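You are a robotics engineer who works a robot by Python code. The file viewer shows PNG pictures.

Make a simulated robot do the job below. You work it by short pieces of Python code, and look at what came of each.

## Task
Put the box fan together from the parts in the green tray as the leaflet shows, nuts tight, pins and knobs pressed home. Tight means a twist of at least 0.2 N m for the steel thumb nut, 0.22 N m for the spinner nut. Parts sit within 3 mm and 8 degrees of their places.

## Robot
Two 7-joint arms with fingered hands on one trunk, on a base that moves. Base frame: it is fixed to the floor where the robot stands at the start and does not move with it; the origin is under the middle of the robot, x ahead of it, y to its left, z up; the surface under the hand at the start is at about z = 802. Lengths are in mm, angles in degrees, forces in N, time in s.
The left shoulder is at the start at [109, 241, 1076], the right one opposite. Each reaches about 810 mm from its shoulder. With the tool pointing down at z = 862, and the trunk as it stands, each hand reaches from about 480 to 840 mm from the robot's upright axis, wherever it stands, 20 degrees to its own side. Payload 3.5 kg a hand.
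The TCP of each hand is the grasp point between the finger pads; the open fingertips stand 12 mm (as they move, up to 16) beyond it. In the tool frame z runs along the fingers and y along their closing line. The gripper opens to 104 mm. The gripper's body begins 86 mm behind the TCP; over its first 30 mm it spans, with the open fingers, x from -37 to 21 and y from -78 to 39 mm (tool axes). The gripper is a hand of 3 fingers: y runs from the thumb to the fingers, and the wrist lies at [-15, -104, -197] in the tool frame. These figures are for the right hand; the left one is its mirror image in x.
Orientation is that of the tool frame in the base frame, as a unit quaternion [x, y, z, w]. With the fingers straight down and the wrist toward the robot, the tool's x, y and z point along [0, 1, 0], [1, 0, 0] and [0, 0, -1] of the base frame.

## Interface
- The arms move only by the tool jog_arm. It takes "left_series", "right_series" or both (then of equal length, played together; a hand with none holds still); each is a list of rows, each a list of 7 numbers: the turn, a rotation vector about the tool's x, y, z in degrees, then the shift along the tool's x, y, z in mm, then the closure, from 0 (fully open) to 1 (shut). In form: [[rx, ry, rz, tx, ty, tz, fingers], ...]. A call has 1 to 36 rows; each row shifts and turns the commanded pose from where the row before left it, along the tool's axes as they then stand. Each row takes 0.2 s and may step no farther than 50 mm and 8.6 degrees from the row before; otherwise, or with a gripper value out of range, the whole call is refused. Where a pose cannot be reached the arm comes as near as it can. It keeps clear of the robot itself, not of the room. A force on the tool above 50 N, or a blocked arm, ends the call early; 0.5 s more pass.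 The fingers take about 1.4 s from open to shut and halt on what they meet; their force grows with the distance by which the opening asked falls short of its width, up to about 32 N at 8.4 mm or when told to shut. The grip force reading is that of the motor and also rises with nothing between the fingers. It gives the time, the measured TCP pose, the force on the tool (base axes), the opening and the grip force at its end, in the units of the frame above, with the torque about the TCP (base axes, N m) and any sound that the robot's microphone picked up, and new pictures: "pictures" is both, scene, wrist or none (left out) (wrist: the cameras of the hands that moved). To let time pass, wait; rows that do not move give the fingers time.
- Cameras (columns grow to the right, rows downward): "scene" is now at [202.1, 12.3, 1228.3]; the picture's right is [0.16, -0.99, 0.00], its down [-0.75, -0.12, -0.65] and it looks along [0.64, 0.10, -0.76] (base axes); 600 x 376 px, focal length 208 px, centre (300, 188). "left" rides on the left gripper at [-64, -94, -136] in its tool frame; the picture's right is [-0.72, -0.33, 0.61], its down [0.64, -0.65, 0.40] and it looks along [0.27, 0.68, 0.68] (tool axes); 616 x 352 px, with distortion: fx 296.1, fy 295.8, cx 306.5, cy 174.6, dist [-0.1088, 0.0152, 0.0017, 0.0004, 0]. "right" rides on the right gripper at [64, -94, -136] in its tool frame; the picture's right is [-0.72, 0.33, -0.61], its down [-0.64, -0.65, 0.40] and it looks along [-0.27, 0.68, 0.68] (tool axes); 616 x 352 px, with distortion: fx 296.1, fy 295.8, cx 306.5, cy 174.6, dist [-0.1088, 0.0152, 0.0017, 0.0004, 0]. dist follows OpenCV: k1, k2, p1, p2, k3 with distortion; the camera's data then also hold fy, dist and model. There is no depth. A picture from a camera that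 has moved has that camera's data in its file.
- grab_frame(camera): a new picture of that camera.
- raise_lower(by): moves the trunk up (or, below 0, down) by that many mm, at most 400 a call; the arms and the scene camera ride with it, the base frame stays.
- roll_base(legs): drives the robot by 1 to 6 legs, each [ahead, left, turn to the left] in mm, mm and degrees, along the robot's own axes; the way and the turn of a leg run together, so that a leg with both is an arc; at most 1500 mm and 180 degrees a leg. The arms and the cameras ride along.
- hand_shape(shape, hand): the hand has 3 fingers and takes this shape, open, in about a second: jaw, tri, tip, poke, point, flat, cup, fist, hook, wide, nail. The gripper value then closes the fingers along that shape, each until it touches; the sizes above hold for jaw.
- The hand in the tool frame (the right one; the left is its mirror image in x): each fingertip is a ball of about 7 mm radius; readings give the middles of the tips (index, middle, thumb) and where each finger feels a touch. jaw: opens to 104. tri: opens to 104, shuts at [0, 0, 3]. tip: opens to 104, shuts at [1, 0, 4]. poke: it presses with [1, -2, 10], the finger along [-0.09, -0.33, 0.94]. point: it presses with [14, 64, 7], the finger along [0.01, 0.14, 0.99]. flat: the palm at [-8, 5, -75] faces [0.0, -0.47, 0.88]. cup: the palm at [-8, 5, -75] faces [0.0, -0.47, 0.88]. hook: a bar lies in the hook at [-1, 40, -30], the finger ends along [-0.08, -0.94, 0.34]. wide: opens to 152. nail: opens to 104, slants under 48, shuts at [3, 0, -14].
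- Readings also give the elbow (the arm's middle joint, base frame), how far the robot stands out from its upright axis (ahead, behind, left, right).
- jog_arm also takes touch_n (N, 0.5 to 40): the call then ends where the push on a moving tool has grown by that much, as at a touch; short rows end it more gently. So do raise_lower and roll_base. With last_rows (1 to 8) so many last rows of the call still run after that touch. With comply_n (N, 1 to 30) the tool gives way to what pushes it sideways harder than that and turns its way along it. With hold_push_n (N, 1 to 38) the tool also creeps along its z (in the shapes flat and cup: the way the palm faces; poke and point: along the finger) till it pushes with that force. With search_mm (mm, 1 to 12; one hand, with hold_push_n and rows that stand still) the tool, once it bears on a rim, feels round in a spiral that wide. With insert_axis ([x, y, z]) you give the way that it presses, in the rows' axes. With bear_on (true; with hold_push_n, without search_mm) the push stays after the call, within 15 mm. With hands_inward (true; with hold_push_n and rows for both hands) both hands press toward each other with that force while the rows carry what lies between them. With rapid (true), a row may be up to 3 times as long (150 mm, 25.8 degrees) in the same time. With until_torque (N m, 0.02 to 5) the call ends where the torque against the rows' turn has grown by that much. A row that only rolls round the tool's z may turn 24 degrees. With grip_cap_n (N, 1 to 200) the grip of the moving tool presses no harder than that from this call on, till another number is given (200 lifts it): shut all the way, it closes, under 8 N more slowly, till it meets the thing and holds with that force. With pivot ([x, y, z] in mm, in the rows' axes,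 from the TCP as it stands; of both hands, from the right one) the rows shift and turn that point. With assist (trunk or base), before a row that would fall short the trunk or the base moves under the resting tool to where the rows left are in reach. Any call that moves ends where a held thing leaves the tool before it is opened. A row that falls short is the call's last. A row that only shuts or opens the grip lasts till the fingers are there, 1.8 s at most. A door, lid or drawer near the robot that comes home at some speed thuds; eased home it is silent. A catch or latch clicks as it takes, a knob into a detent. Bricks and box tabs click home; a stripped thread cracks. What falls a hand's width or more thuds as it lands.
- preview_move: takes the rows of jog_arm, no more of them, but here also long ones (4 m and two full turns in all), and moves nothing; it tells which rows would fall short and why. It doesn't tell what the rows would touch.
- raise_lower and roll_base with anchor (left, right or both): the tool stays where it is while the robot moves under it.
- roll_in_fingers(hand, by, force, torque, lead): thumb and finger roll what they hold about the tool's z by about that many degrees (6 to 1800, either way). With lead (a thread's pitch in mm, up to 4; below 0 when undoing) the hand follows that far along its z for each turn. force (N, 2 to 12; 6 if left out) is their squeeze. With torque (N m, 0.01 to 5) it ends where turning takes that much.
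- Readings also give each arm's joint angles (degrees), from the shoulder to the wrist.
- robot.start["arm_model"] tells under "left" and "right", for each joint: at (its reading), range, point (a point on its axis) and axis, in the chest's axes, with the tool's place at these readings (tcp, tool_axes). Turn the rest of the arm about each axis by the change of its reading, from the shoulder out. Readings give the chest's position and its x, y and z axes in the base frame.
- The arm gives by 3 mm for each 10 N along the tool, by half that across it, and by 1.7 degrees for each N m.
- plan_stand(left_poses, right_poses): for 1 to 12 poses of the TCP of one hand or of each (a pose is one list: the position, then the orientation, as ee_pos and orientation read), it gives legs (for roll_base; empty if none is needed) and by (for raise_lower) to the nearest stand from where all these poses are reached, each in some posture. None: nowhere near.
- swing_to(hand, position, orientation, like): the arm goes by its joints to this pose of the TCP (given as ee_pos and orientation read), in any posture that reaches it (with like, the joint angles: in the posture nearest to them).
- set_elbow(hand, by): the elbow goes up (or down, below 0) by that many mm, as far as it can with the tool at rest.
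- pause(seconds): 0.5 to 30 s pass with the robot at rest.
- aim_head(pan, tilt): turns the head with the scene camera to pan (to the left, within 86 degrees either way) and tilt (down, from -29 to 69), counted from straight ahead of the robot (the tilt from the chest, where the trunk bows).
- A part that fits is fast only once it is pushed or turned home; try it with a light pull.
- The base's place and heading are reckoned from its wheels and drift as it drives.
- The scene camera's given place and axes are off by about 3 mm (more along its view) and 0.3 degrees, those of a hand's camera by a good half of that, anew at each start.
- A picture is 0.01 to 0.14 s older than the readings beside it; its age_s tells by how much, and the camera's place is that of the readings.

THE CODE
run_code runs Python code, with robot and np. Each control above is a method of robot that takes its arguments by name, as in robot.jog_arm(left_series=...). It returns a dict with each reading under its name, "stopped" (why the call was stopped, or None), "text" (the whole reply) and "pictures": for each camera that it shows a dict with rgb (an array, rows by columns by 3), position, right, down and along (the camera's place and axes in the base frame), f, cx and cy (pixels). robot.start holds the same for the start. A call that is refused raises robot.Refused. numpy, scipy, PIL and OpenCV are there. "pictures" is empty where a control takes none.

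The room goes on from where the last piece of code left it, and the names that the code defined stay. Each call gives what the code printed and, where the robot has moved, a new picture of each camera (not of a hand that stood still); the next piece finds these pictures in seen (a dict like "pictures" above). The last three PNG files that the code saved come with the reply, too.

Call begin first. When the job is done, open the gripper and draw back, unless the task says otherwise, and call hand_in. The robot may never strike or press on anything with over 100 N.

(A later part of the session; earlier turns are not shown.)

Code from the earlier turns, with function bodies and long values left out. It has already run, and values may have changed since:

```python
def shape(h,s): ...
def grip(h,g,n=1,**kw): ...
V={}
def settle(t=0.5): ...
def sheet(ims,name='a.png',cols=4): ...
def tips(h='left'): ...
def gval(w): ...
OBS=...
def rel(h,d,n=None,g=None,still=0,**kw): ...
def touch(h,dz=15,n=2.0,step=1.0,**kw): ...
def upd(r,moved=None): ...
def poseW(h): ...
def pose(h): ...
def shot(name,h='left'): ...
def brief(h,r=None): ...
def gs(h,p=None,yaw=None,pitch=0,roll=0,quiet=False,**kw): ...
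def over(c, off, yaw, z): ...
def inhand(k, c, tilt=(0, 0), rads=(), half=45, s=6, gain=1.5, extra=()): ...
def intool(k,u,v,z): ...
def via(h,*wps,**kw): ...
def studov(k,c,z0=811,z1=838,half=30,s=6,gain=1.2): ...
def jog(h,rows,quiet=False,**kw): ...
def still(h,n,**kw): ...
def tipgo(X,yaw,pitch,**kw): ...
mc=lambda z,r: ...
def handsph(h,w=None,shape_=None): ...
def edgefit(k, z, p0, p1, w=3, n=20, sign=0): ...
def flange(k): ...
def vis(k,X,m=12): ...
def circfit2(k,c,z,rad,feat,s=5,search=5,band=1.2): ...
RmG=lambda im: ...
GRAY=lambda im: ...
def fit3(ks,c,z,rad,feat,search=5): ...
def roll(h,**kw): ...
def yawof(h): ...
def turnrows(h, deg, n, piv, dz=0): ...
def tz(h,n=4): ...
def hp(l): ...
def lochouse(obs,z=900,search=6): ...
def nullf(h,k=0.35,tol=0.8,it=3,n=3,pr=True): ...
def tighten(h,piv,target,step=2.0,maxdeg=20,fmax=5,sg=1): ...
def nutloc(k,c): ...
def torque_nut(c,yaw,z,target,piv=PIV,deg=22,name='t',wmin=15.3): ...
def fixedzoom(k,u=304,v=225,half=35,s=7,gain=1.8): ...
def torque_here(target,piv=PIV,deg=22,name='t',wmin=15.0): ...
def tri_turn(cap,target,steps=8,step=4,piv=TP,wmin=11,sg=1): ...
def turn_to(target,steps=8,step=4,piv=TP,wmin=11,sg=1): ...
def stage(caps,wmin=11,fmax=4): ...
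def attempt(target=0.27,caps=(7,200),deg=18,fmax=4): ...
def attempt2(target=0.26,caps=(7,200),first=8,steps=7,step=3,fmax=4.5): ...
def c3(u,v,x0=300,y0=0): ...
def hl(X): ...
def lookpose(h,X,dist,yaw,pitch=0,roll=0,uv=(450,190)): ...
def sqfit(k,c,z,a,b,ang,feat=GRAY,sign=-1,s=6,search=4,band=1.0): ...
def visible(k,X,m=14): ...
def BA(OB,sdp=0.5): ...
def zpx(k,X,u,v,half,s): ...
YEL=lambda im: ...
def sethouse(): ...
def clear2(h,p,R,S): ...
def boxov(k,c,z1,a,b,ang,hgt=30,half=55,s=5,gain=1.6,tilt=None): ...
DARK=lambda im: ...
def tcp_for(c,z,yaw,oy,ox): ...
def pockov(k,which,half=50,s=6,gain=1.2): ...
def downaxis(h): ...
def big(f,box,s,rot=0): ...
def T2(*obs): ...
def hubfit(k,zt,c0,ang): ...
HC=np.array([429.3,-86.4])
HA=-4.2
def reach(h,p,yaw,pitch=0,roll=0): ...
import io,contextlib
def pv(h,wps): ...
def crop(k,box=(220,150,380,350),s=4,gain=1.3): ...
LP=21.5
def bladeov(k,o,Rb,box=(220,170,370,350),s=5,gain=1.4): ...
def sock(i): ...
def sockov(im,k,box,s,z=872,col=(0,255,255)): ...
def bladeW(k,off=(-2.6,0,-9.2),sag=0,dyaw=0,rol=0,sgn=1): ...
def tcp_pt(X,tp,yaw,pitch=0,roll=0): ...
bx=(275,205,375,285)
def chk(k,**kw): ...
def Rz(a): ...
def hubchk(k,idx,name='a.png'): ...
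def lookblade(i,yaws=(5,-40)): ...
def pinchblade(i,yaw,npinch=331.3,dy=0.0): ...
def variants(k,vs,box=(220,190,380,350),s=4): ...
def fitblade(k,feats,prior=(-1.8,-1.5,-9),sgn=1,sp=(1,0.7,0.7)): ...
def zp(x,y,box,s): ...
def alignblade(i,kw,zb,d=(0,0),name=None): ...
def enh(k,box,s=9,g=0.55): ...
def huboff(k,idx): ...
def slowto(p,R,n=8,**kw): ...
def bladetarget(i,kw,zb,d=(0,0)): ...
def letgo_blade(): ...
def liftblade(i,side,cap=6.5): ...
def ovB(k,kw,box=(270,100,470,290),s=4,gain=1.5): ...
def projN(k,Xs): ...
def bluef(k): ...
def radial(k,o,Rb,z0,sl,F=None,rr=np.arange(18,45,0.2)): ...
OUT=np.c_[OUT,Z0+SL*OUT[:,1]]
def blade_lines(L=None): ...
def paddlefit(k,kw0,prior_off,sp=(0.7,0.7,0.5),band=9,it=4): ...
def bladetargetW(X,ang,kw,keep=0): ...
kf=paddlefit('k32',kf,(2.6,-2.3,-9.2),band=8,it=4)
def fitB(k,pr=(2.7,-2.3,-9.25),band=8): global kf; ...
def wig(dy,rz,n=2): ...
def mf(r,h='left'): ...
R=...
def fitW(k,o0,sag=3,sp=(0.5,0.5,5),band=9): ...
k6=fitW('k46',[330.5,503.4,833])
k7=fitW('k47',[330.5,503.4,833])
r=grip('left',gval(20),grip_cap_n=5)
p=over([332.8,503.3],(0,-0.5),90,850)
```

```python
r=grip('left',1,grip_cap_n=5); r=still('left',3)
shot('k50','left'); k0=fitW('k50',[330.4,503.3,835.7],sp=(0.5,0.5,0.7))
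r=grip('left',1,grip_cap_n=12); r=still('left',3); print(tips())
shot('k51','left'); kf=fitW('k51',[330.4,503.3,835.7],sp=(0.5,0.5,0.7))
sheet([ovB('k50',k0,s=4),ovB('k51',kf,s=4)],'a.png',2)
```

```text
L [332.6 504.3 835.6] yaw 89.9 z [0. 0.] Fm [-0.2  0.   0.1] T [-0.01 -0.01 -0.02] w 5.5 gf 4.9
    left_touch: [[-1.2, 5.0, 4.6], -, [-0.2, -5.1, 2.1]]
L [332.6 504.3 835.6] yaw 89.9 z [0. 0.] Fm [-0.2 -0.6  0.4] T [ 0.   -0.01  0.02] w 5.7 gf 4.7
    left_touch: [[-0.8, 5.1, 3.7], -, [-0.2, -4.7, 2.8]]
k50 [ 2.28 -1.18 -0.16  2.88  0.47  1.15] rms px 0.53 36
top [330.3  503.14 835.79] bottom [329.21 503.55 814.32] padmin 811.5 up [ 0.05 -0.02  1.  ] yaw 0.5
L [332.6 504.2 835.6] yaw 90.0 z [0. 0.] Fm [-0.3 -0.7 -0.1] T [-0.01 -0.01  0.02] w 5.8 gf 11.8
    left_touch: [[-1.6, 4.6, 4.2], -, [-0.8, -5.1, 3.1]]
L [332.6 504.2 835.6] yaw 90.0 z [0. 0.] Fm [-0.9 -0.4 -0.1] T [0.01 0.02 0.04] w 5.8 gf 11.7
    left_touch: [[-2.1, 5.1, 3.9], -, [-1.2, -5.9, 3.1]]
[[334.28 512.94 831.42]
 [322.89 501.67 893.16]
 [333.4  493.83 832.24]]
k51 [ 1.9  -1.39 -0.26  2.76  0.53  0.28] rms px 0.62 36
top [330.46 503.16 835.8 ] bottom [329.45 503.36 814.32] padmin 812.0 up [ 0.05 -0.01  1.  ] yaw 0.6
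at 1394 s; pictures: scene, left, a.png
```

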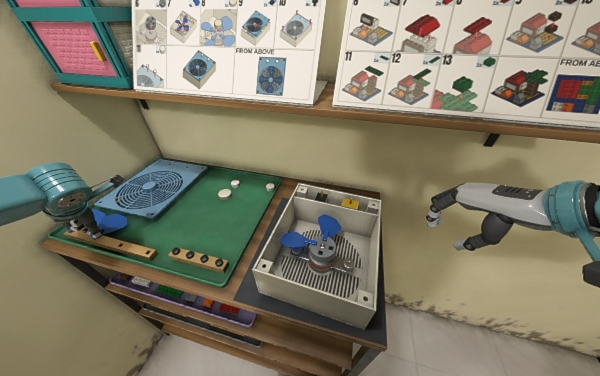

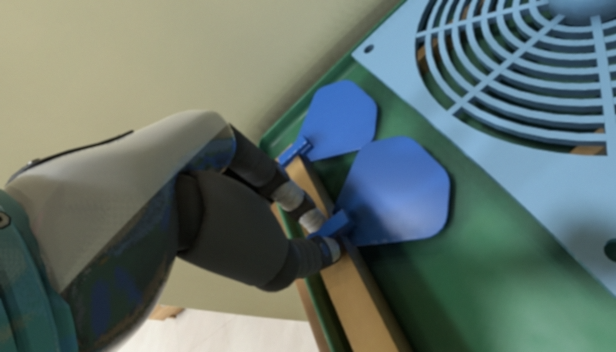

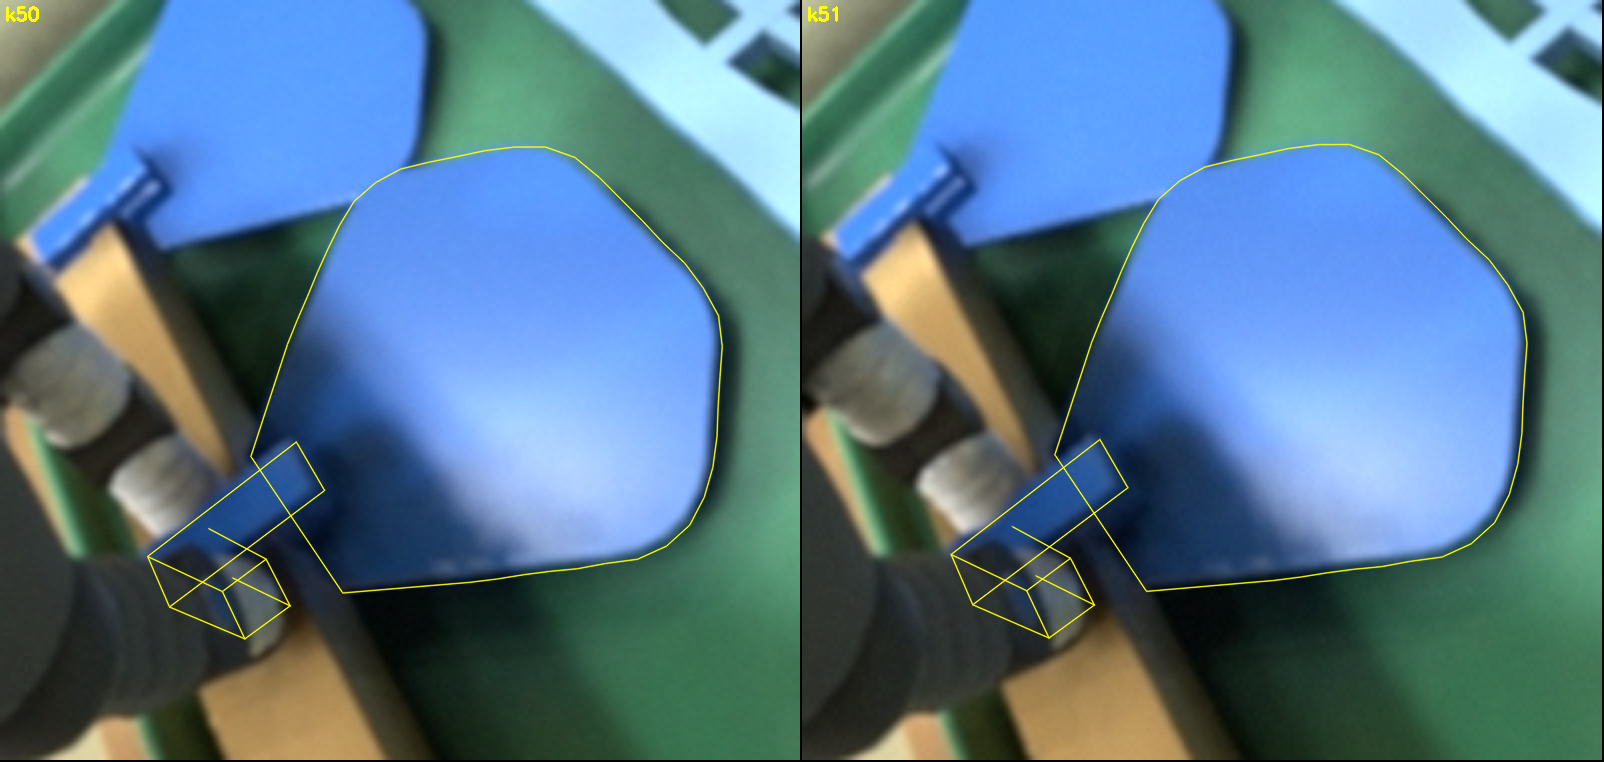

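```python
PR=(2.0,-0.9,-0.2)
r=rel('left',[0,0,6.5],n=6,still=5)
o,b,Rb=fitB('k52',pr=PR)
r=robot.pause(seconds=3); settle()
o,b,Rb=fitB('k53',pr=PR)
if kf['sag']<6:
    r=rel('left',[0,0,7],n=6,still=5); o,b,Rb=fitB('k53',pr=PR)
    r=robot.pause(seconds=4); settle(); o,b,Rb=fitB('k53',pr=PR)
sheet([ovB('k53',kf,s=4)],'a.png',2)
```

```text
L [332.5 504.5 841.9] yaw 90.0 z [0. 0.] Fm [-0.7 -0.2 -0.7] T [0.01 0.05 0.01] w 5.2 gf 12.1
    left_touch: [[-2.3, 5.0, 4.3], -, [-0.9, -5.3, 3.0]]
k52 [ 1.35 -1.   -0.27  5.59  0.42 -2.7 ] rms px 0.61 36
top [331.11 503.45 841.82] bottom [329.01 502.44 820.44] padmin 816.8 up [0.1  0.05 0.99] yaw 0.2
k53 [ 1.42 -1.14 -0.24  5.22  0.29 -2.25] rms px 0.62 36
top [331.04 503.31 841.79] bottom [329.09 502.49 820.39] padmin 816.9 up [0.09 0.04 1.  ] yaw 0.1
L [332.6 504.2 848.7] yaw 90.0 z [0. 0.] Fm [-0.1  0.1 -0.2] T [-0.01 -0.    0.  ] w 5.5 gf 11.9
    left_touch: [[-2.4, 5.2, 4.5], -, [-2.3, -3.9, 3.3]]
k53 [ 1.45 -1.   -0.24  3.2  -0.56 -2.36] rms px 0.47 34
top [330.97 503.02 849.01] bottom [329.77 502.12 827.56] padmin 826.4 up [0.06 0.04 1.  ] yaw -0.7
k53 [  4.    -0.57  -0.11 -22.15 -13.04   4.76] rms px 1.82 39
top [328.42 503.45 848.88] bottom [336.51 505.12 829.03] padmin 839.1 up [-0.38 -0.08  0.92] yaw -15.7
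at 1407 s; pictures: scene, left, a.png
```

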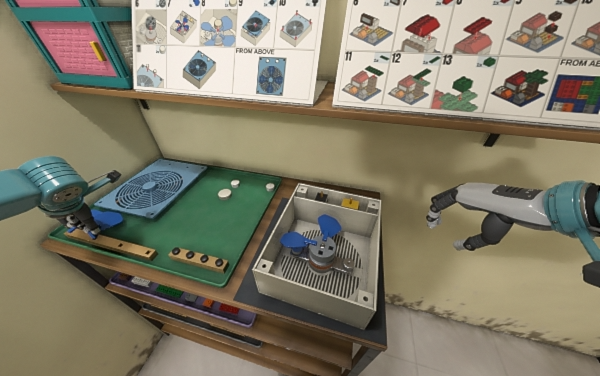

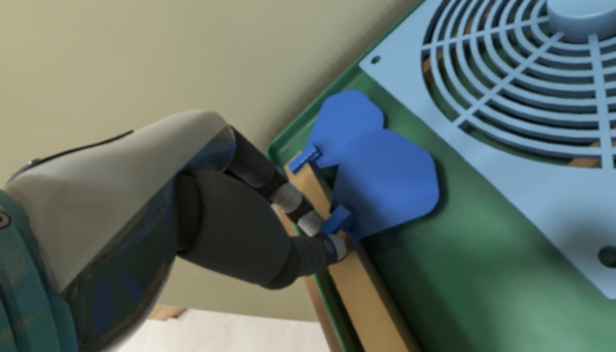

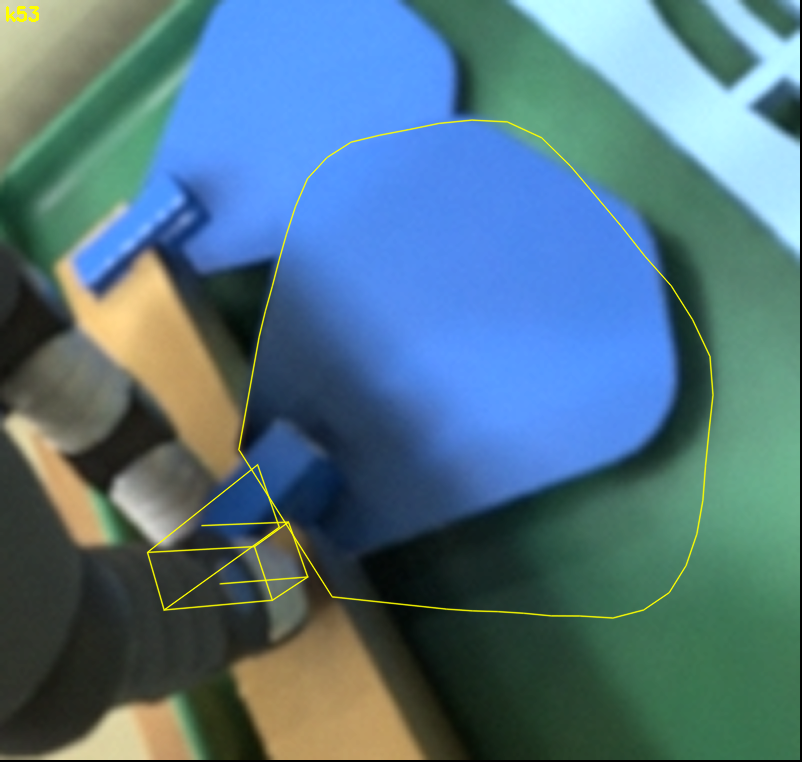

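```python
best=None
for sag in (0,10,20):
    for dy in (10,20):
        for ro in (-15,0,15):
            with contextlib.redirect_stdout(io.StringIO()) as so:
                kw=paddlefit('k53',dict(off=(1.5,-1,-0.2),sag=sag,dyaw=dy,rol=ro,sgn=-1),(1.5,-1,-0.2),band=12,it=5)
            print(sag,dy,ro,so.getvalue().strip())
r=still('left',3); print(r['left_fingertips']); shot('k54','left')
sheet([crop('k54',(250,100,470,300),4),enh('k54',(285,190,375,275))],'a.png',2)
```

```text
0 10 -15 k53 [ 0.73 -1.22 -0.21  2.95 14.   -3.01] rms px 0.77 29
0 10 0 k53 [ 0.72 -1.21 -0.2   2.9  14.09 -3.41] rms px 0.71 29
0 10 15 k53 [ 0.71 -1.18 -0.2   2.93 13.96 -2.99] rms px 0.77 29
0 20 -15 k53 [ 0.72 -1.2  -0.21  2.9  14.06 -3.3 ] rms px 0.73 29
0 20 0 k53 [ 0.73 -1.2  -0.21  2.94 14.01 -3.18] rms px 0.73 29
0 20 15 k53 [ -0.09  -2.76  -0.54 -35.36   7.48  31.88] rms px 2.0 28
10 10 -15 k53 [ 0.92 -0.87 -0.25  0.11 11.23 -1.43] rms px 1.18 26
10 10 0 k53 [ 0.72 -1.21 -0.2   2.88 14.05 -3.31] rms px 0.72 29
10 10 15 k53 [ 0.74 -1.21 -0.21  2.97 14.02 -3.07] rms px 0.78 29
10 20 -15 k53 [ 0.71 -1.2  -0.21  2.98 14.04 -3.16] rms px 0.72 29
10 20 0 k53 [ 0.72 -1.19 -0.21  3.01 14.   -2.97] rms px 0.77 29
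10 20 15 k53 [  0.5   -4.87  -0.17 -35.47   8.86  28.98] rms px 1.64 27
20 10 -15 k53 [ 1.99 -0.94 -0.34 17.67 -6.   20.04] rms px 2.02 33
20 10 0 k53 [ 0.72 -1.19 -0.21  2.96 14.02 -3.2 ] rms px 0.72 29
20 10 15 k53 [ 0.77 -1.2  -0.2   2.78 14.03 -3.39] rms px 0.7 29
20 20 -15 k53 [ 0.75 -1.21 -0.21  2.87 14.05 -3.29] rms px 0.71 29
20 20 0 k53 [ 0.7  -1.19 -0.2   2.96 14.   -3.01] rms px 0.79 29
20 20 15 k53 [  0.4   -2.89  -0.33 -38.03   4.13  17.94] rms px 1.69 23
L [332.4 504.  848.8] yaw 90.0 z [0. 0.] Fm [-0.1 -0.3 -0.2] T [-0.01 -0.01 -0.03] w 4.1 gf 11.8
    left_touch: [[-2.3, 4.6, 4.1], -, [-1.3, -6.6, 3.5]]
[[-1.9, 8.3, 4.2], [9.6, -2.3, -57.6], [-1.9, -10.6, 2.9]]
at 1408 s; pictures: scene, a.png
```

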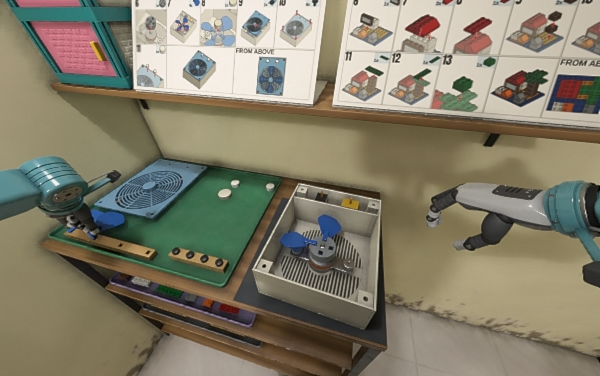

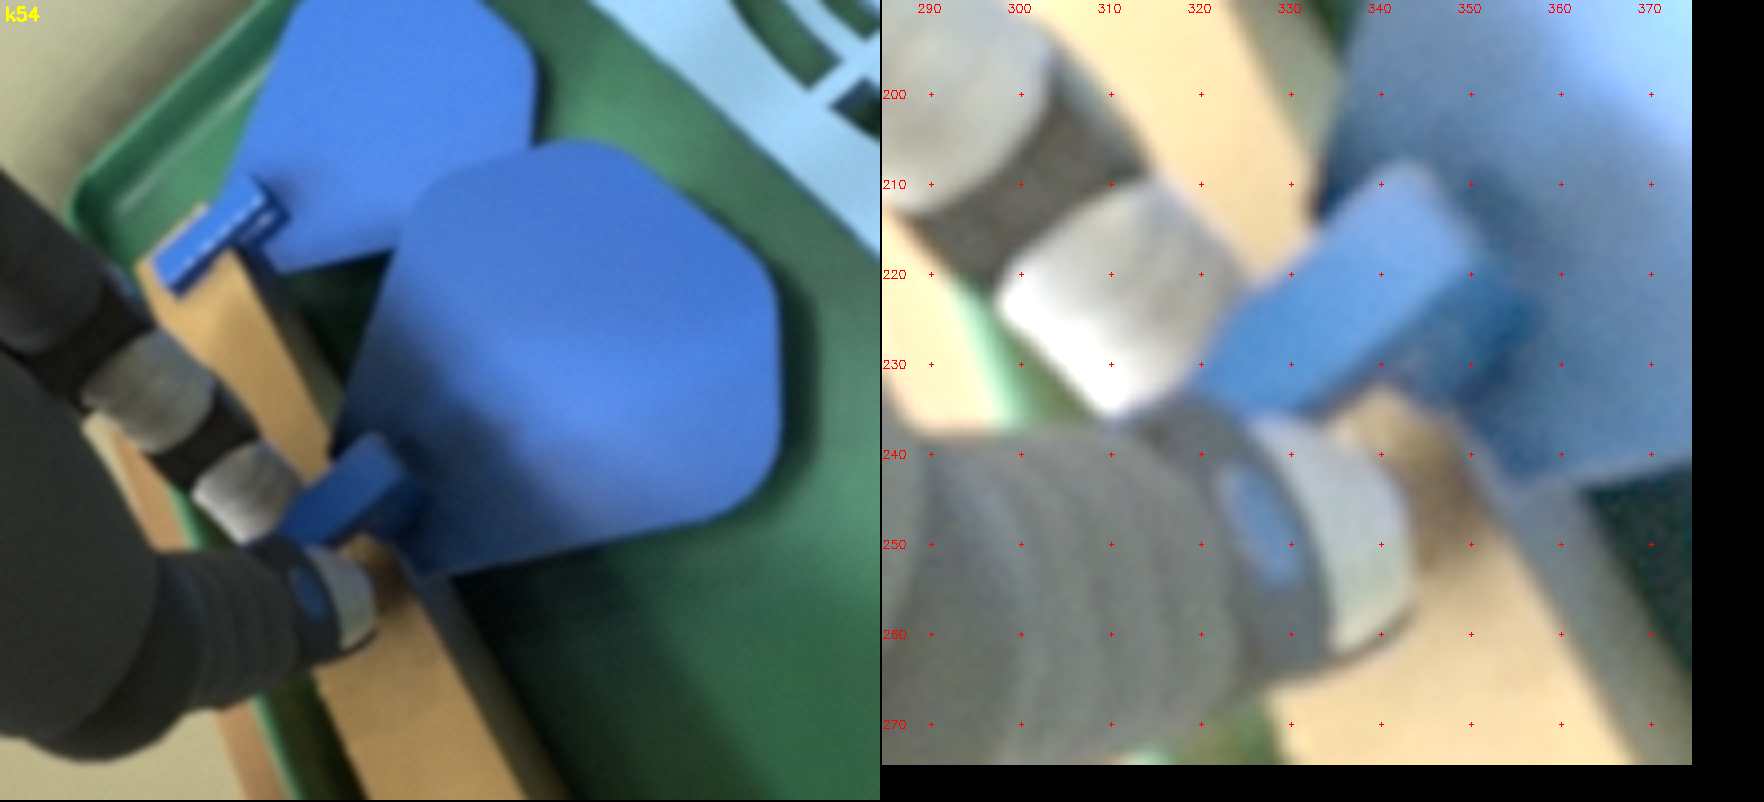

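```python
def fitB(k,pr=None,band=9,pr_=True):
    global kf
    pr=pr or PR
    shot(k,'left'); best=None
    for dy in (0,-8,8):
        with contextlib.redirect_stdout(io.StringIO()) as so:
            kw=paddlefit(k,dict(kf,dyaw=kf['dyaw']+dy),pr,band=band,it=4)
        t=so.getvalue().split(); sc=float(t[-2])+0.05*(39-int(t[-1]))
        if best is None or sc<best[0]: best=(sc,kw,so.getvalue().strip())
    kf=best[1]
    o,Rb=bladeW(k,**kf); b=o+Rb@[0,0,-LP]
    print(best[2],'| bottom',np.round(b,1),'up',Rb[:2,2],'yaw %.1f'%np.degrees(np.arctan2(Rb[1,0],Rb[0,0])))
    return o,b,Rb
PR=(1.2,-1.0,-0.2); kf=dict(off=PR,sag=3,dyaw=7,rol=-3,sgn=-1)
for j in range(7):
    r=jog('left',[[0,0,0,0,0,0,1]]*3,quiet=True); print(r['left_grip_width'],r['left_grip_force'],r['left_fingertips'][0],r['left_fingertips'][2],end=' ')
    fitB('tmp')
```

```text
3.8 12.4 [-1.9, 8.3, 4.2] [-0.7, -11.0, 2.6] tmp [ 1.35 -1.47 -0.24  5.56  1.28 -0.36] rms px 0.55 34 | bottom [329.  502.4 827.6] up [0.1  0.01] yaw 1.3
3.8 11.9 [-1.9, 8.3, 4.2] [-0.7, -11.0, 2.6] tmp [ 1.16 -1.22 -0.25  5.85  0.89  0.46] rms px 0.69 33 | bottom [329.1 503.  827.6] up [ 0.1  -0.01] yaw 1.0
3.8 12.3 [-1.9, 8.3, 4.2] [-0.7, -11.0, 2.6] tmp [ 1.25 -1.4  -0.24  5.67  1.2  -0.32] rms px 0.6 34 | bottom [329.  502.5 827.6] up [0.1  0.01] yaw 1.2
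3.9 11.6 [-0.4, 7.9, 4.2] [-0.7, -11.0, 2.6] tmp [ 1.39 -1.54 -0.23  5.29  1.35 -0.78] rms px 0.6 34 | bottom [329.  502.2 827.6] up [0.09 0.01] yaw 1.4
4.7 11.9 [-0.4, 7.9, 4.2] [-0.1, -10.6, 3.3] tmp [ 2.3  -1.39 -0.31  6.78 -3.23  1.97] rms px 0.58 35 | bottom [327.6 503.4 827.7] up [ 0.12 -0.03] yaw -2.9
4.7 12.0 [-0.4, 7.9, 4.2] [-0.1, -10.6, 3.3] tmp [ 2.39 -1.46 -0.31  6.55 -3.17  1.56] rms px 0.6 35 | bottom [327.6 503.2 827.7] up [ 0.11 -0.03] yaw -3.0
4.6 12.0 [-2.5, 7.8, 3.9] [-0.1, -10.6, 3.3] tmp [ 2.19 -1.38 -0.31  6.83 -3.18  1.65] rms px 0.59 35 | bottom [327.7 503.2 827.7] up [ 0.12 -0.03] yaw -3.0
at 1413 s; pictures: scene
```

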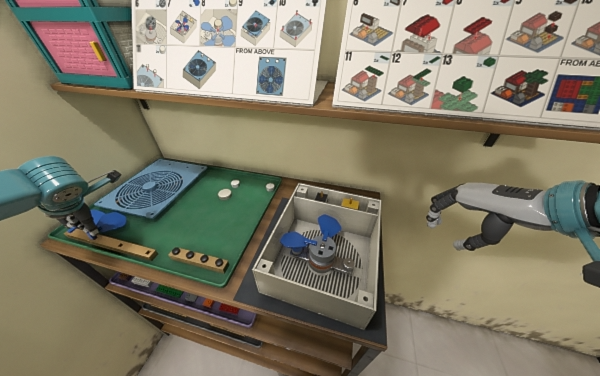

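```python
OBS.pop('pad2',None)
r=rel('left',[0,0,45],n=4)
via('left',([350,420,950],70,0,0),([410,100,955],15,0,0),([428,-103,952],-4,0,0),quiet=True)
o,b,Rb=fitB('k55')
p,R=bladetargetW(np.r_[sock(3),886],HA+270,kf); print(p)
gs('left',p,R=R)
o,b,Rb=fitB('k56'); print(huboff('k56',[2]))
bx=(270,100,470,300)
sheet([sockov(ovB('k56',kf,box=bx,s=4),'k56',bx,4),enh('k56',(300,205,400,290))],'a.png',2)
```

```text
L [332.5 503.8 893.7] yaw 89.9 z [-0.01  0.  ] F [ 0.3 -0.9  0.2] T [-0.02 -0.    0.02] w 4.2 gf 11.9
    left_touch: [[-1.7, 3.7, 4.9], -, [-0.7, -6.1, 2.4]]
Traceback (most recent call last):
  File "code206", line 3, in <module>
    via('left',([350,420,950],70,0,0),([410,100,955],15,0,0),([428,-103,952],-4,0,0),quiet=True)
    ~~~^^^^^^^^^^^^^^^^^^^^^^^^^^^^^^^^^^^^^^^^^^^^^^^^^^^^^^^^^^^^^^^^^^^^^^^^^^^^^^^^^^^^^^^^^
  File "code34", line 13, in via
    for w in wps: go(h,*w,quiet=True,**kw)
                  ~~^^^^^^^^^^^^^^^^^^^^^^
TypeError: go() got multiple values for keyword argument 'quiet'
at 1414 s; pictures: scene, left
```

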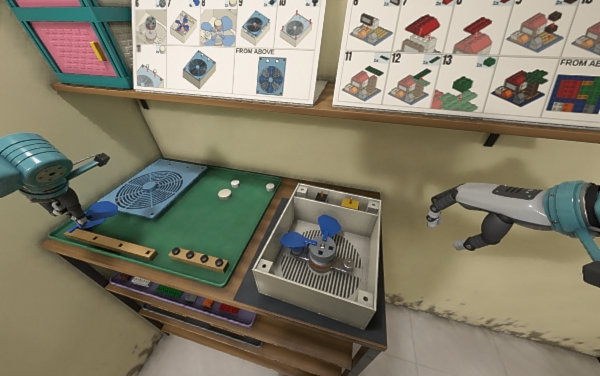

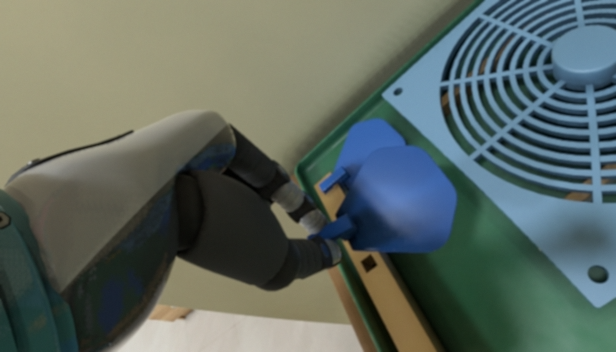

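```python
via('left',([350,420,950],70,0,0),([410,100,955],15,0,0),([428,-103,952],-4,0,0))
o,b,Rb=fitB('k55')
bx=(270,100,470,300)
sheet([sockov(ovB('k55',kf,box=bx,s=4),'k55',bx,4)],'a.png',2)
p,R=bladetargetW(np.r_[sock(3),886],HA+270,kf); print(p,R[:,2],yawof(R))
```

```text
L [427.8 -99.8 952.8] yaw -3.7 z [-0. -0.] Fm [-0.4  0.3  0.2] T [-0.02 -0.03 -0.03] w 4.4 gf 11.8
    left_touch: [[-2.0, 4.1, 4.9], -, [-2.1, -6.0, 3.4]]
k55 [ 0.22 -0.57 -0.08  9.19 -0.31 -2.14] rms px 0.86 37 | bottom [426.9 -95.2 931.6] up [ 0.03 -0.16] yaw -94.3
Traceback (most recent call last):
  File "code207", line 5, in <module>
    p,R=bladetargetW(np.r_[sock(3),886],HA+270,kf); print(p,R[:,2],yawof(R))
                                                                   ~~~~~^^^
  File "code69", line 2, in yawof
    def yawof(h): R=poseW(h)[1]; return float(np.degrees(np.arctan2(R[1,1],R[0,1])))
                    ~~~~~^^^
  File "code32", line 21, in poseW
    def poseW(h): return EST[h]['p'].copy(),EST[h]['R'].copy()
                         ~~~^^^
TypeError: unhashable type: 'numpy.ndarray'
at 1420 s; pictures: scene, left, a.png
```

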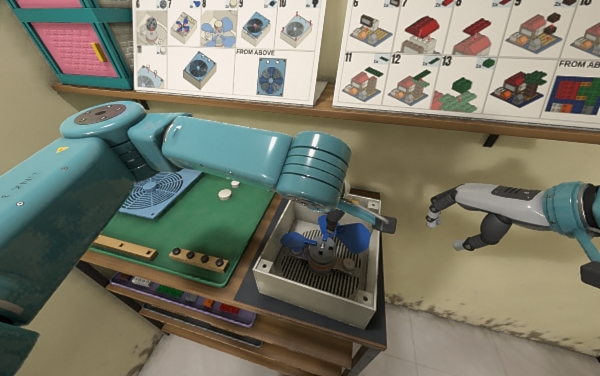

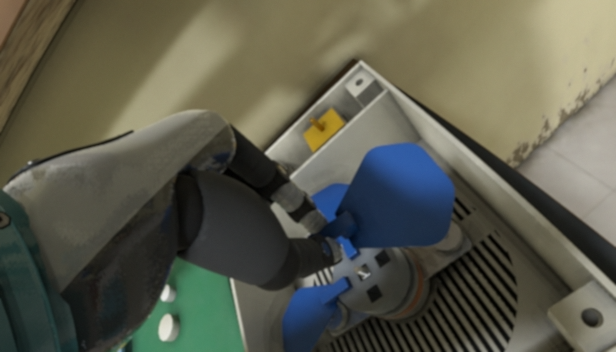

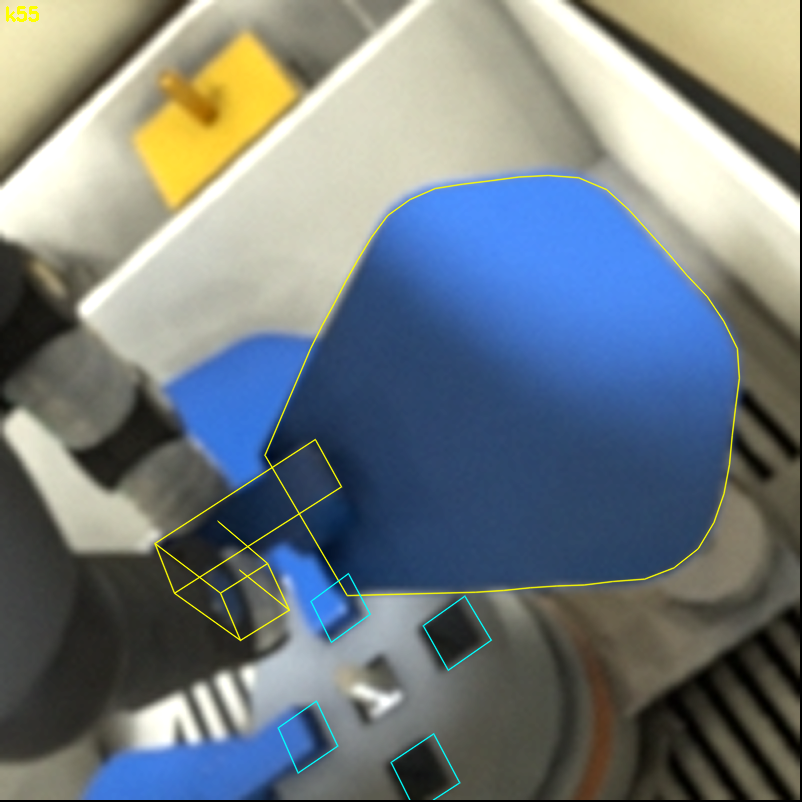

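```python
print(huboff('k55',[2,3]))
p,R=bladetargetW(np.r_[sock(3),890],HA+270,kf)
gs('left',p,R=R)
o,b,Rb=fitB('k56'); d1=huboff('k56',[2])
p,R=bladetargetW(np.r_[sock(3),876],HA+270,kf)
r=slowto(p,R,6); settle()
o,b,Rb=fitB('k57'); d2=huboff('k57',[2]); print('socket',sock(3))
sheet([sockov(ovB('k57',kf,box=bx,s=4),'k57',bx,4),enh('k57',(300,205,400,290))],'a.png',2)
```

```text
2 [0.63 1.47] 20.4
3 [0.8  1.47] 23.7
[0.72 1.47]
L [ 429.2 -107.5  911.9] yaw -3.6 z [ 0.03 -0.16] Fm [ 0.2 -0.2 -0.3] T [-0.01  0.01  0.01] w 4.4 gf 11.7
    left_touch: [[-1.8, 3.4, 3.4], -, [-2.1, -6.0, 3.4]]
k56 [ 0.61 -1.12 -0.05  8.9  -1.27  0.54] rms px 0.67 39 | bottom [ 428.2 -106.3  889.9] up [-0.05  0.  ] yaw -94.9
2 [0.8  1.63] 21.1
L [ 429.1 -106.9  897.5] yaw -3.4 z [-0.02 -0.16] Fm [-0.4  0.2  0.1] T [-0.    0.03  0.01] w 4.4 gf 12.2
    left_touch: [[-2.5, 3.5, 4.5], -, [-2.1, -6.6, 3.3]]
k57 [ 0.77 -1.04 -0.09  9.33 -2.11  1.81] rms px 0.78 38 | bottom [ 428.9 -106.   875.8] up [-0.03  0.  ] yaw -95.2
2 [-0.37  1.47] 18.0
socket [ 427.9  -105.45]
at 1424 s; pictures: scene, left, a.png
```

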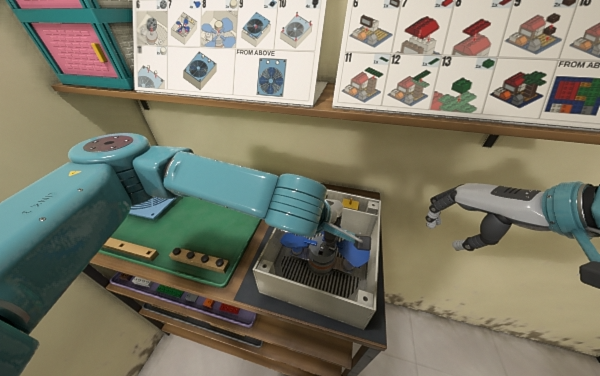

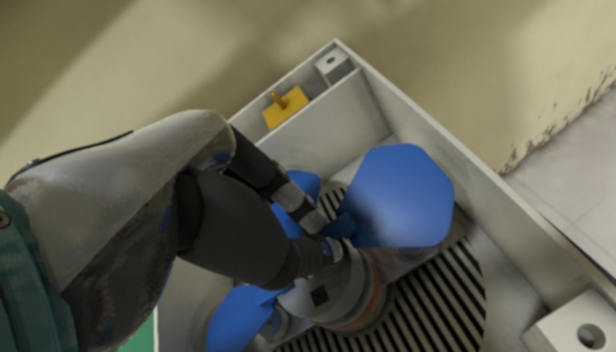

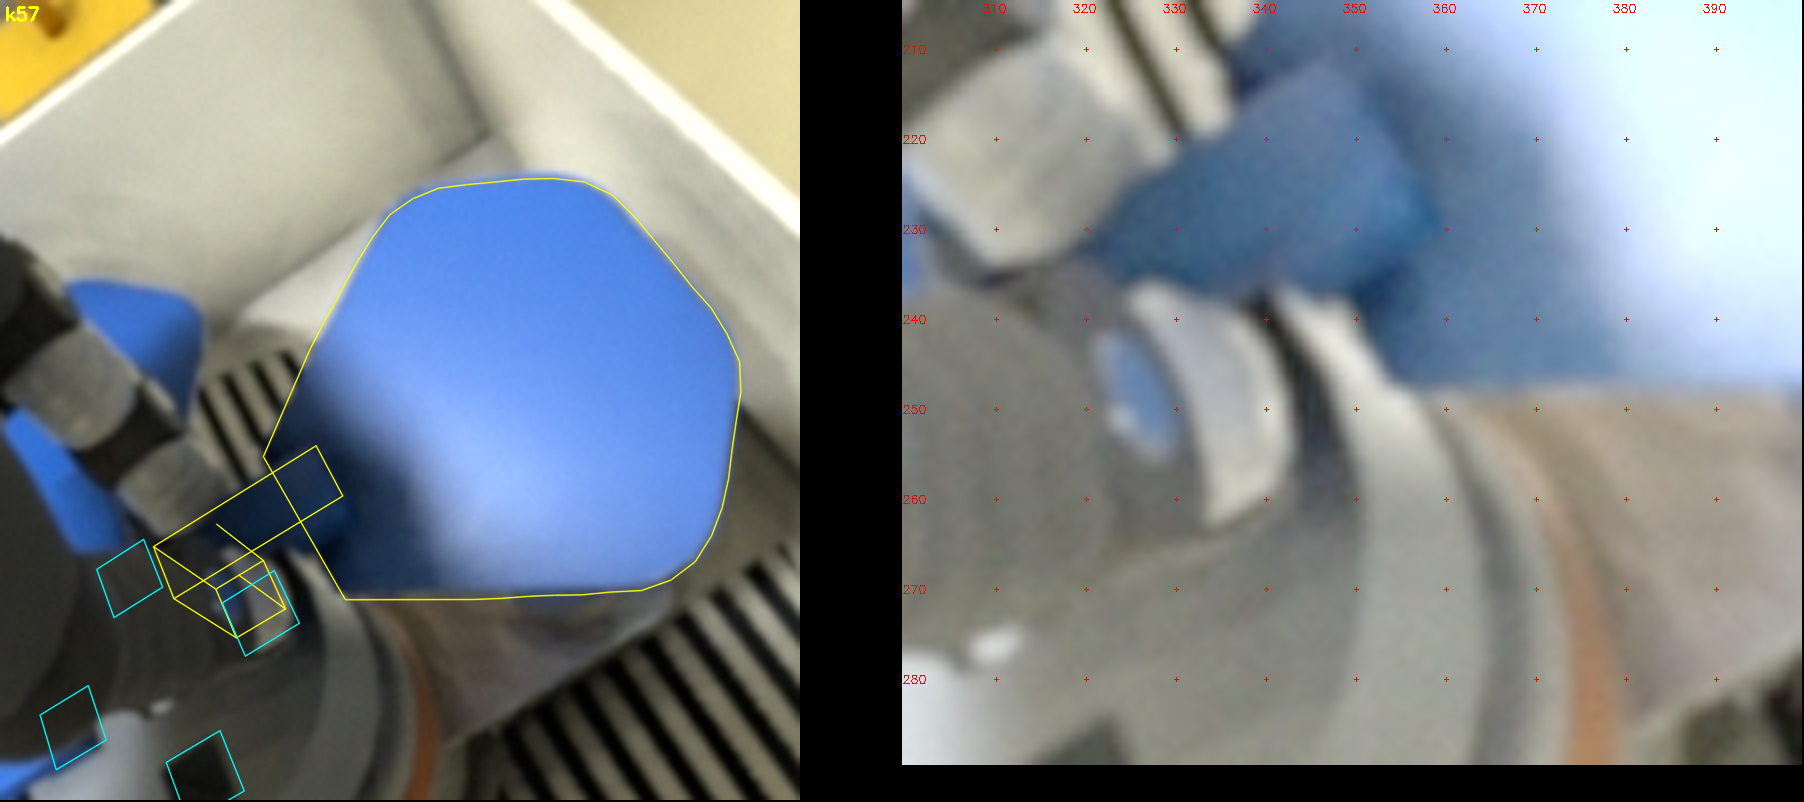

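```python
def servo(i,ref,name,tol=0.7,n=3):
    for it in range(n):
        o,b,Rb=fitB(name); d=sock(i)+ref(name)-b[:2]; print('err',d)
        if np.abs(d).max()<tol: break
        rel('left',[d[0]*0.9,d[1]*0.9,0],n=2,still=2)
    return d,b
r=rel('left',[-1.2,1.8,-1.5],n=2,still=2)
d,b=servo(3,lambda k:huboff(k,[2]),'k58')
if np.abs(d).max()<0.9:
    r=rel('left',[d[0]*0.5,d[1]*0.5,-(b[2]-872)-4.5],n=9,touch_n=1.2); print(r['stopped']); r=still('left',2)
    o,b,Rb=fitB('k58')
sheet([sockov(ovB('k58',kf,box=bx,s=4),'k58',bx,4),enh('k58',(300,205,400,290))],'a.png',2)
```

```text
L [ 428.4 -105.5  895.9] yaw -3.4 z [-0.01 -0.16] Fm [-0.1 -0.2  0. ] T [ 0.01  0.02 -0.03] w 4.4 gf 11.9
    left_touch: [[-2.2, 3.9, 4.5], -, [-2.2, -5.6, 3.0]]
k58 [ 0.6  -1.06 -0.09  9.39 -1.41  0.37] rms px 0.58 39 | bottom [ 427.5 -104.3  874.5] up [-0. -0.] yaw -94.8
2 [0.13 1.63] 16.8
err [0.57 0.49]
L [ 428.9 -104.8  889.2] yaw -3.4 z [-0.01 -0.16] F [-0.5 -0.2  1.5] T [-0.01  0.04 -0.02] w 4.4 gf 12.4
    left_touch: [[-1.8, 3.4, 3.8], -, [-2.0, -5.3, 3.5]]
None
L [ 428.9 -104.8  889.2] yaw -3.4 z [-0.01 -0.16] Fm [ 0.1 -0.4 -0.4] T [0.06 0.01 0.  ] w 4.4 gf 12.5
    left_touch: [[-2.1, 3.6, 4.2], -, [-2.1, -5.7, 3.6]]
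k58 [ 0.64 -1.09 -0.07  7.28 -0.94  0.9 ] rms px 0.68 39 | bottom [ 428.  -105.   868.1] up [-0.01  0.03] yaw -94.2
at 1427 s; pictures: scene, left, a.png
```

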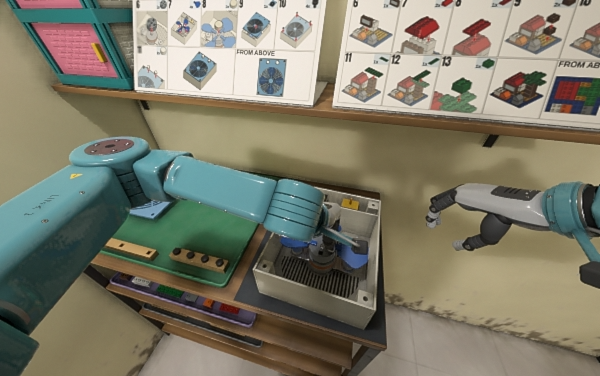

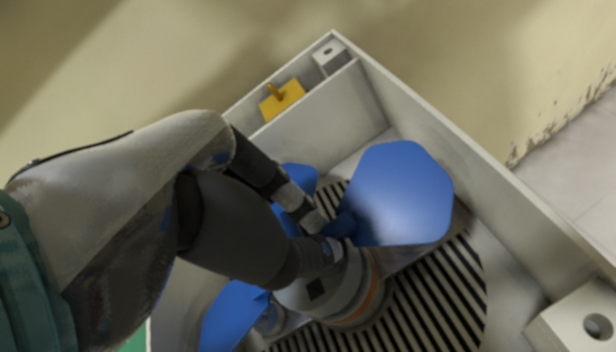

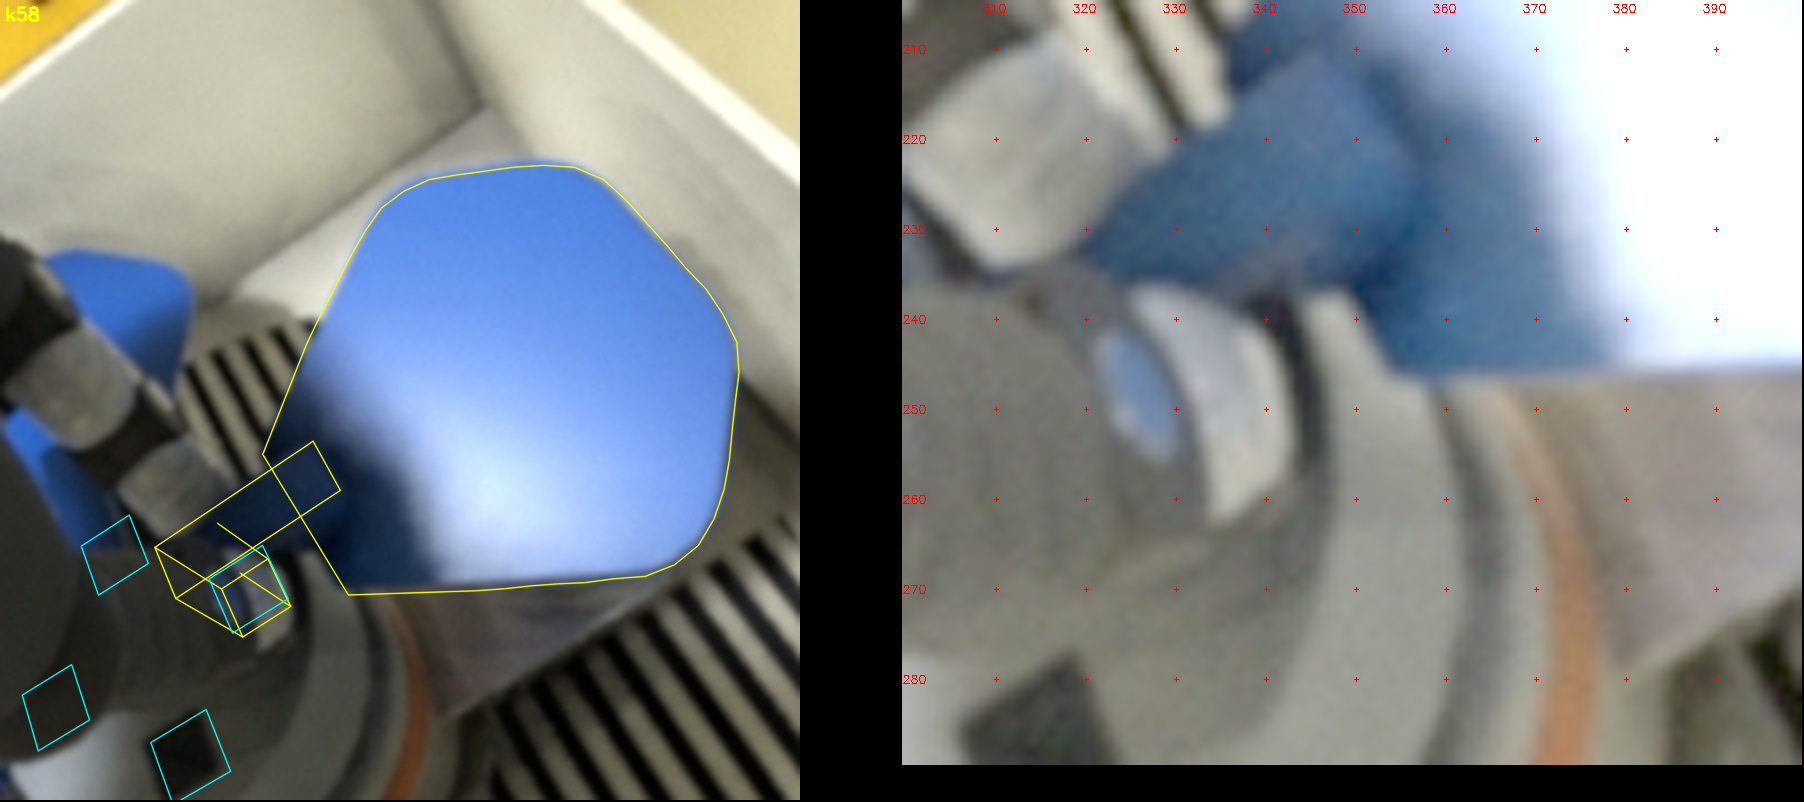

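```python
r=rel('left',[0,-0.6,0],n=1)
r=touch('left',dz=9,n=2.0,step=0.8); print(r['stopped']); r=still('left',3)
o,b,Rb=fitB('k59')
sheet([sockov(ovB('k59',kf,box=bx,s=4),'k59',bx,4)],'a.png',2)
```

```text
L [ 428.9 -105.4  889.4] yaw -3.4 z [-0.01 -0.16] F [0.2 0.7 0.7] T [-0.01 -0.01  0.01] w 4.4 gf 11.9
    left_touch: [[-1.3, 4.3, 3.6], -, [-2.1, -6.1, 3.0]]
L [ 428.8 -105.8  883.5] yaw -3.4 z [-0.01 -0.16] F [ 1.3 -1.   1.3] T [0.02 0.03 0.01] w 4.5 gf 12.2 STOP stopped in row 11 (left hand): the force on the tool changed by as much as 
    left_touch: [[-2.0, 4.3, 3.8], -, [-0.8, -6.9, 4.2]]
stopped in row 11 (left hand): the force on the tool changed by as much as was asked; the commanded pose now lies on the row's line, as far along as the tool got
L [ 428.7 -105.9  883.9] yaw -3.3 z [-0.01 -0.16] Fm [-0.3 -0.9  0.5] T [-0.02  0.05  0.  ] w 4.5 gf 11.8
    left_touch: [[-1.9, 4.4, 4.2], -, [-0.6, -6.5, 3.1]]
k59 [ 0.52 -0.92 -0.13  7.88 -1.45  1.66] rms px 0.66 38 | bottom [ 427.9 -105.6  862.1] up [-0.02  0.03] yaw -94.4
at 1431 s; pictures: scene, left, a.png
```

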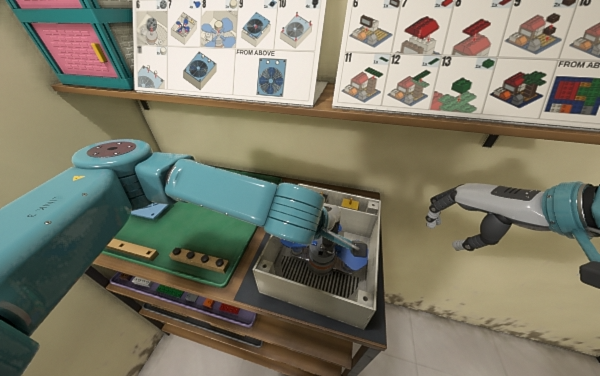

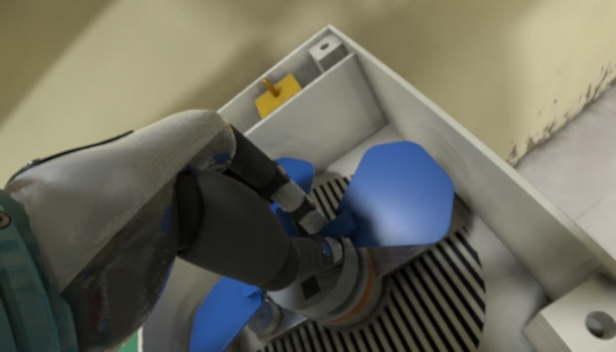

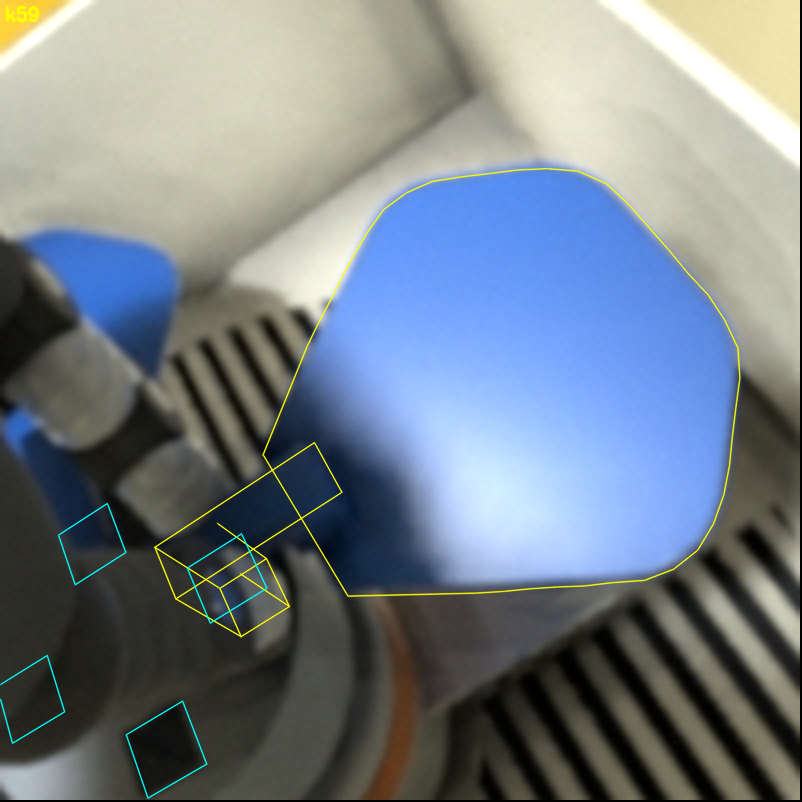

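```python
r=jog('left',[[0,0,0,0,0,0,gval(w)] for w in (9,13,19,19,19)])
r=rel('left',[0,0,22],n=4,touch_n=3); print(r['stopped'])
def presspeg(i,yaw):
    r=grip('left',1,grip_cap_n=8); print(r['left_fingertips'])
    a=np.radians(HA+90*i); c=sock(i)-1.2*np.array([np.cos(a),np.sin(a)])
    p=over(c,(-0.5,-0.5),yaw,900); gs('left',p,yaw,ignore=('hubm','shaft','bl0','bl1','bl3'))
    r=touch('left',dz=18,n=3.5,step=1.0); print(r['stopped'])
    r=still('left',5,hold_push_n=4)
    r=rel('left',[0,0,35],n=4)
presspeg(3,-4)
p=lookpose('left',np.r_[HC+[0,-10],872],215,-30); 
gs('left',p,-30); shot('k60','left'); hubchk('k60',[0,1,3]); print(huboff('k60',[2]))
```

```text
L [ 428.3 -105.6  883.6] yaw -3.3 z [-0.01 -0.16] Fm [-0.  -0.4  0.8] T [0.04 0.01 0.02] w 20.7 gf 0.0
    left_touch: [[5.0, 19.2, 12.1], -, [6.8, -21.6, 10.6]]
L [ 428.3 -105.5  905.5] yaw -3.3 z [-0.01 -0.16] F [ 0.4 -0.2 -0.1] T [ 0.   -0.03  0.01] w 20.5 gf 0.0
None
L [ 428.3 -105.5  905.5] yaw -3.3 z [-0.01 -0.16] Fm [ 0.1 -0.1 -0.3] T [ 0.01 -0.01 -0.01] w 0.0 gf 8.3
[[-1.8, 5.5, 4.1], [9.8, -4.3, -50.3], [-0.5, -5.0, 3.4]]
L [ 428.8 -103.8  899.7] yaw -4.1 z [-0.  0.] Fm [ 0.1 -0.3 -0.1] T [ 0.02 -0.03 -0.04] w 0.0 gf 8.2
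L [ 429.  -103.8  886.5] yaw -4.1 z [-0.  0.] F [-0.2  0.3  1.5] T [ 0.02 -0.04 -0.02] w 0.0 gf 8.3 STOP stopped in row 17 (left hand): the force on the tool changed by as much as 
stopped in row 17 (left hand): the force on the tool changed by as much as was asked; the commanded pose now lies on the row's line, as far along as the tool got
L [ 429.2 -103.9  886. ] yaw -4.1 z [-0.01  0.  ] Fm [0.2 0.6 3.1] T [-0.03  0.02 -0.02] w 0.0 gf 8.1
L [ 428.4 -103.5  921. ] yaw -4.0 z [-0.01  0.  ] F [-0.4  0.  -0.4] T [ 0.01  0.   -0.01] w 0.0 gf 7.8
L [465.1 -32.  928.4] yaw -30.0 z [0. 0.] Fm [ 0.3 -0.   0.1] T [-0.    0.02 -0.02] w 0.0 gf 7.5
2 [-0.53 -0.2 ] 34.7
[-0.53 -0.2 ]
at 1445 s; pictures: scene, left, a.png
```

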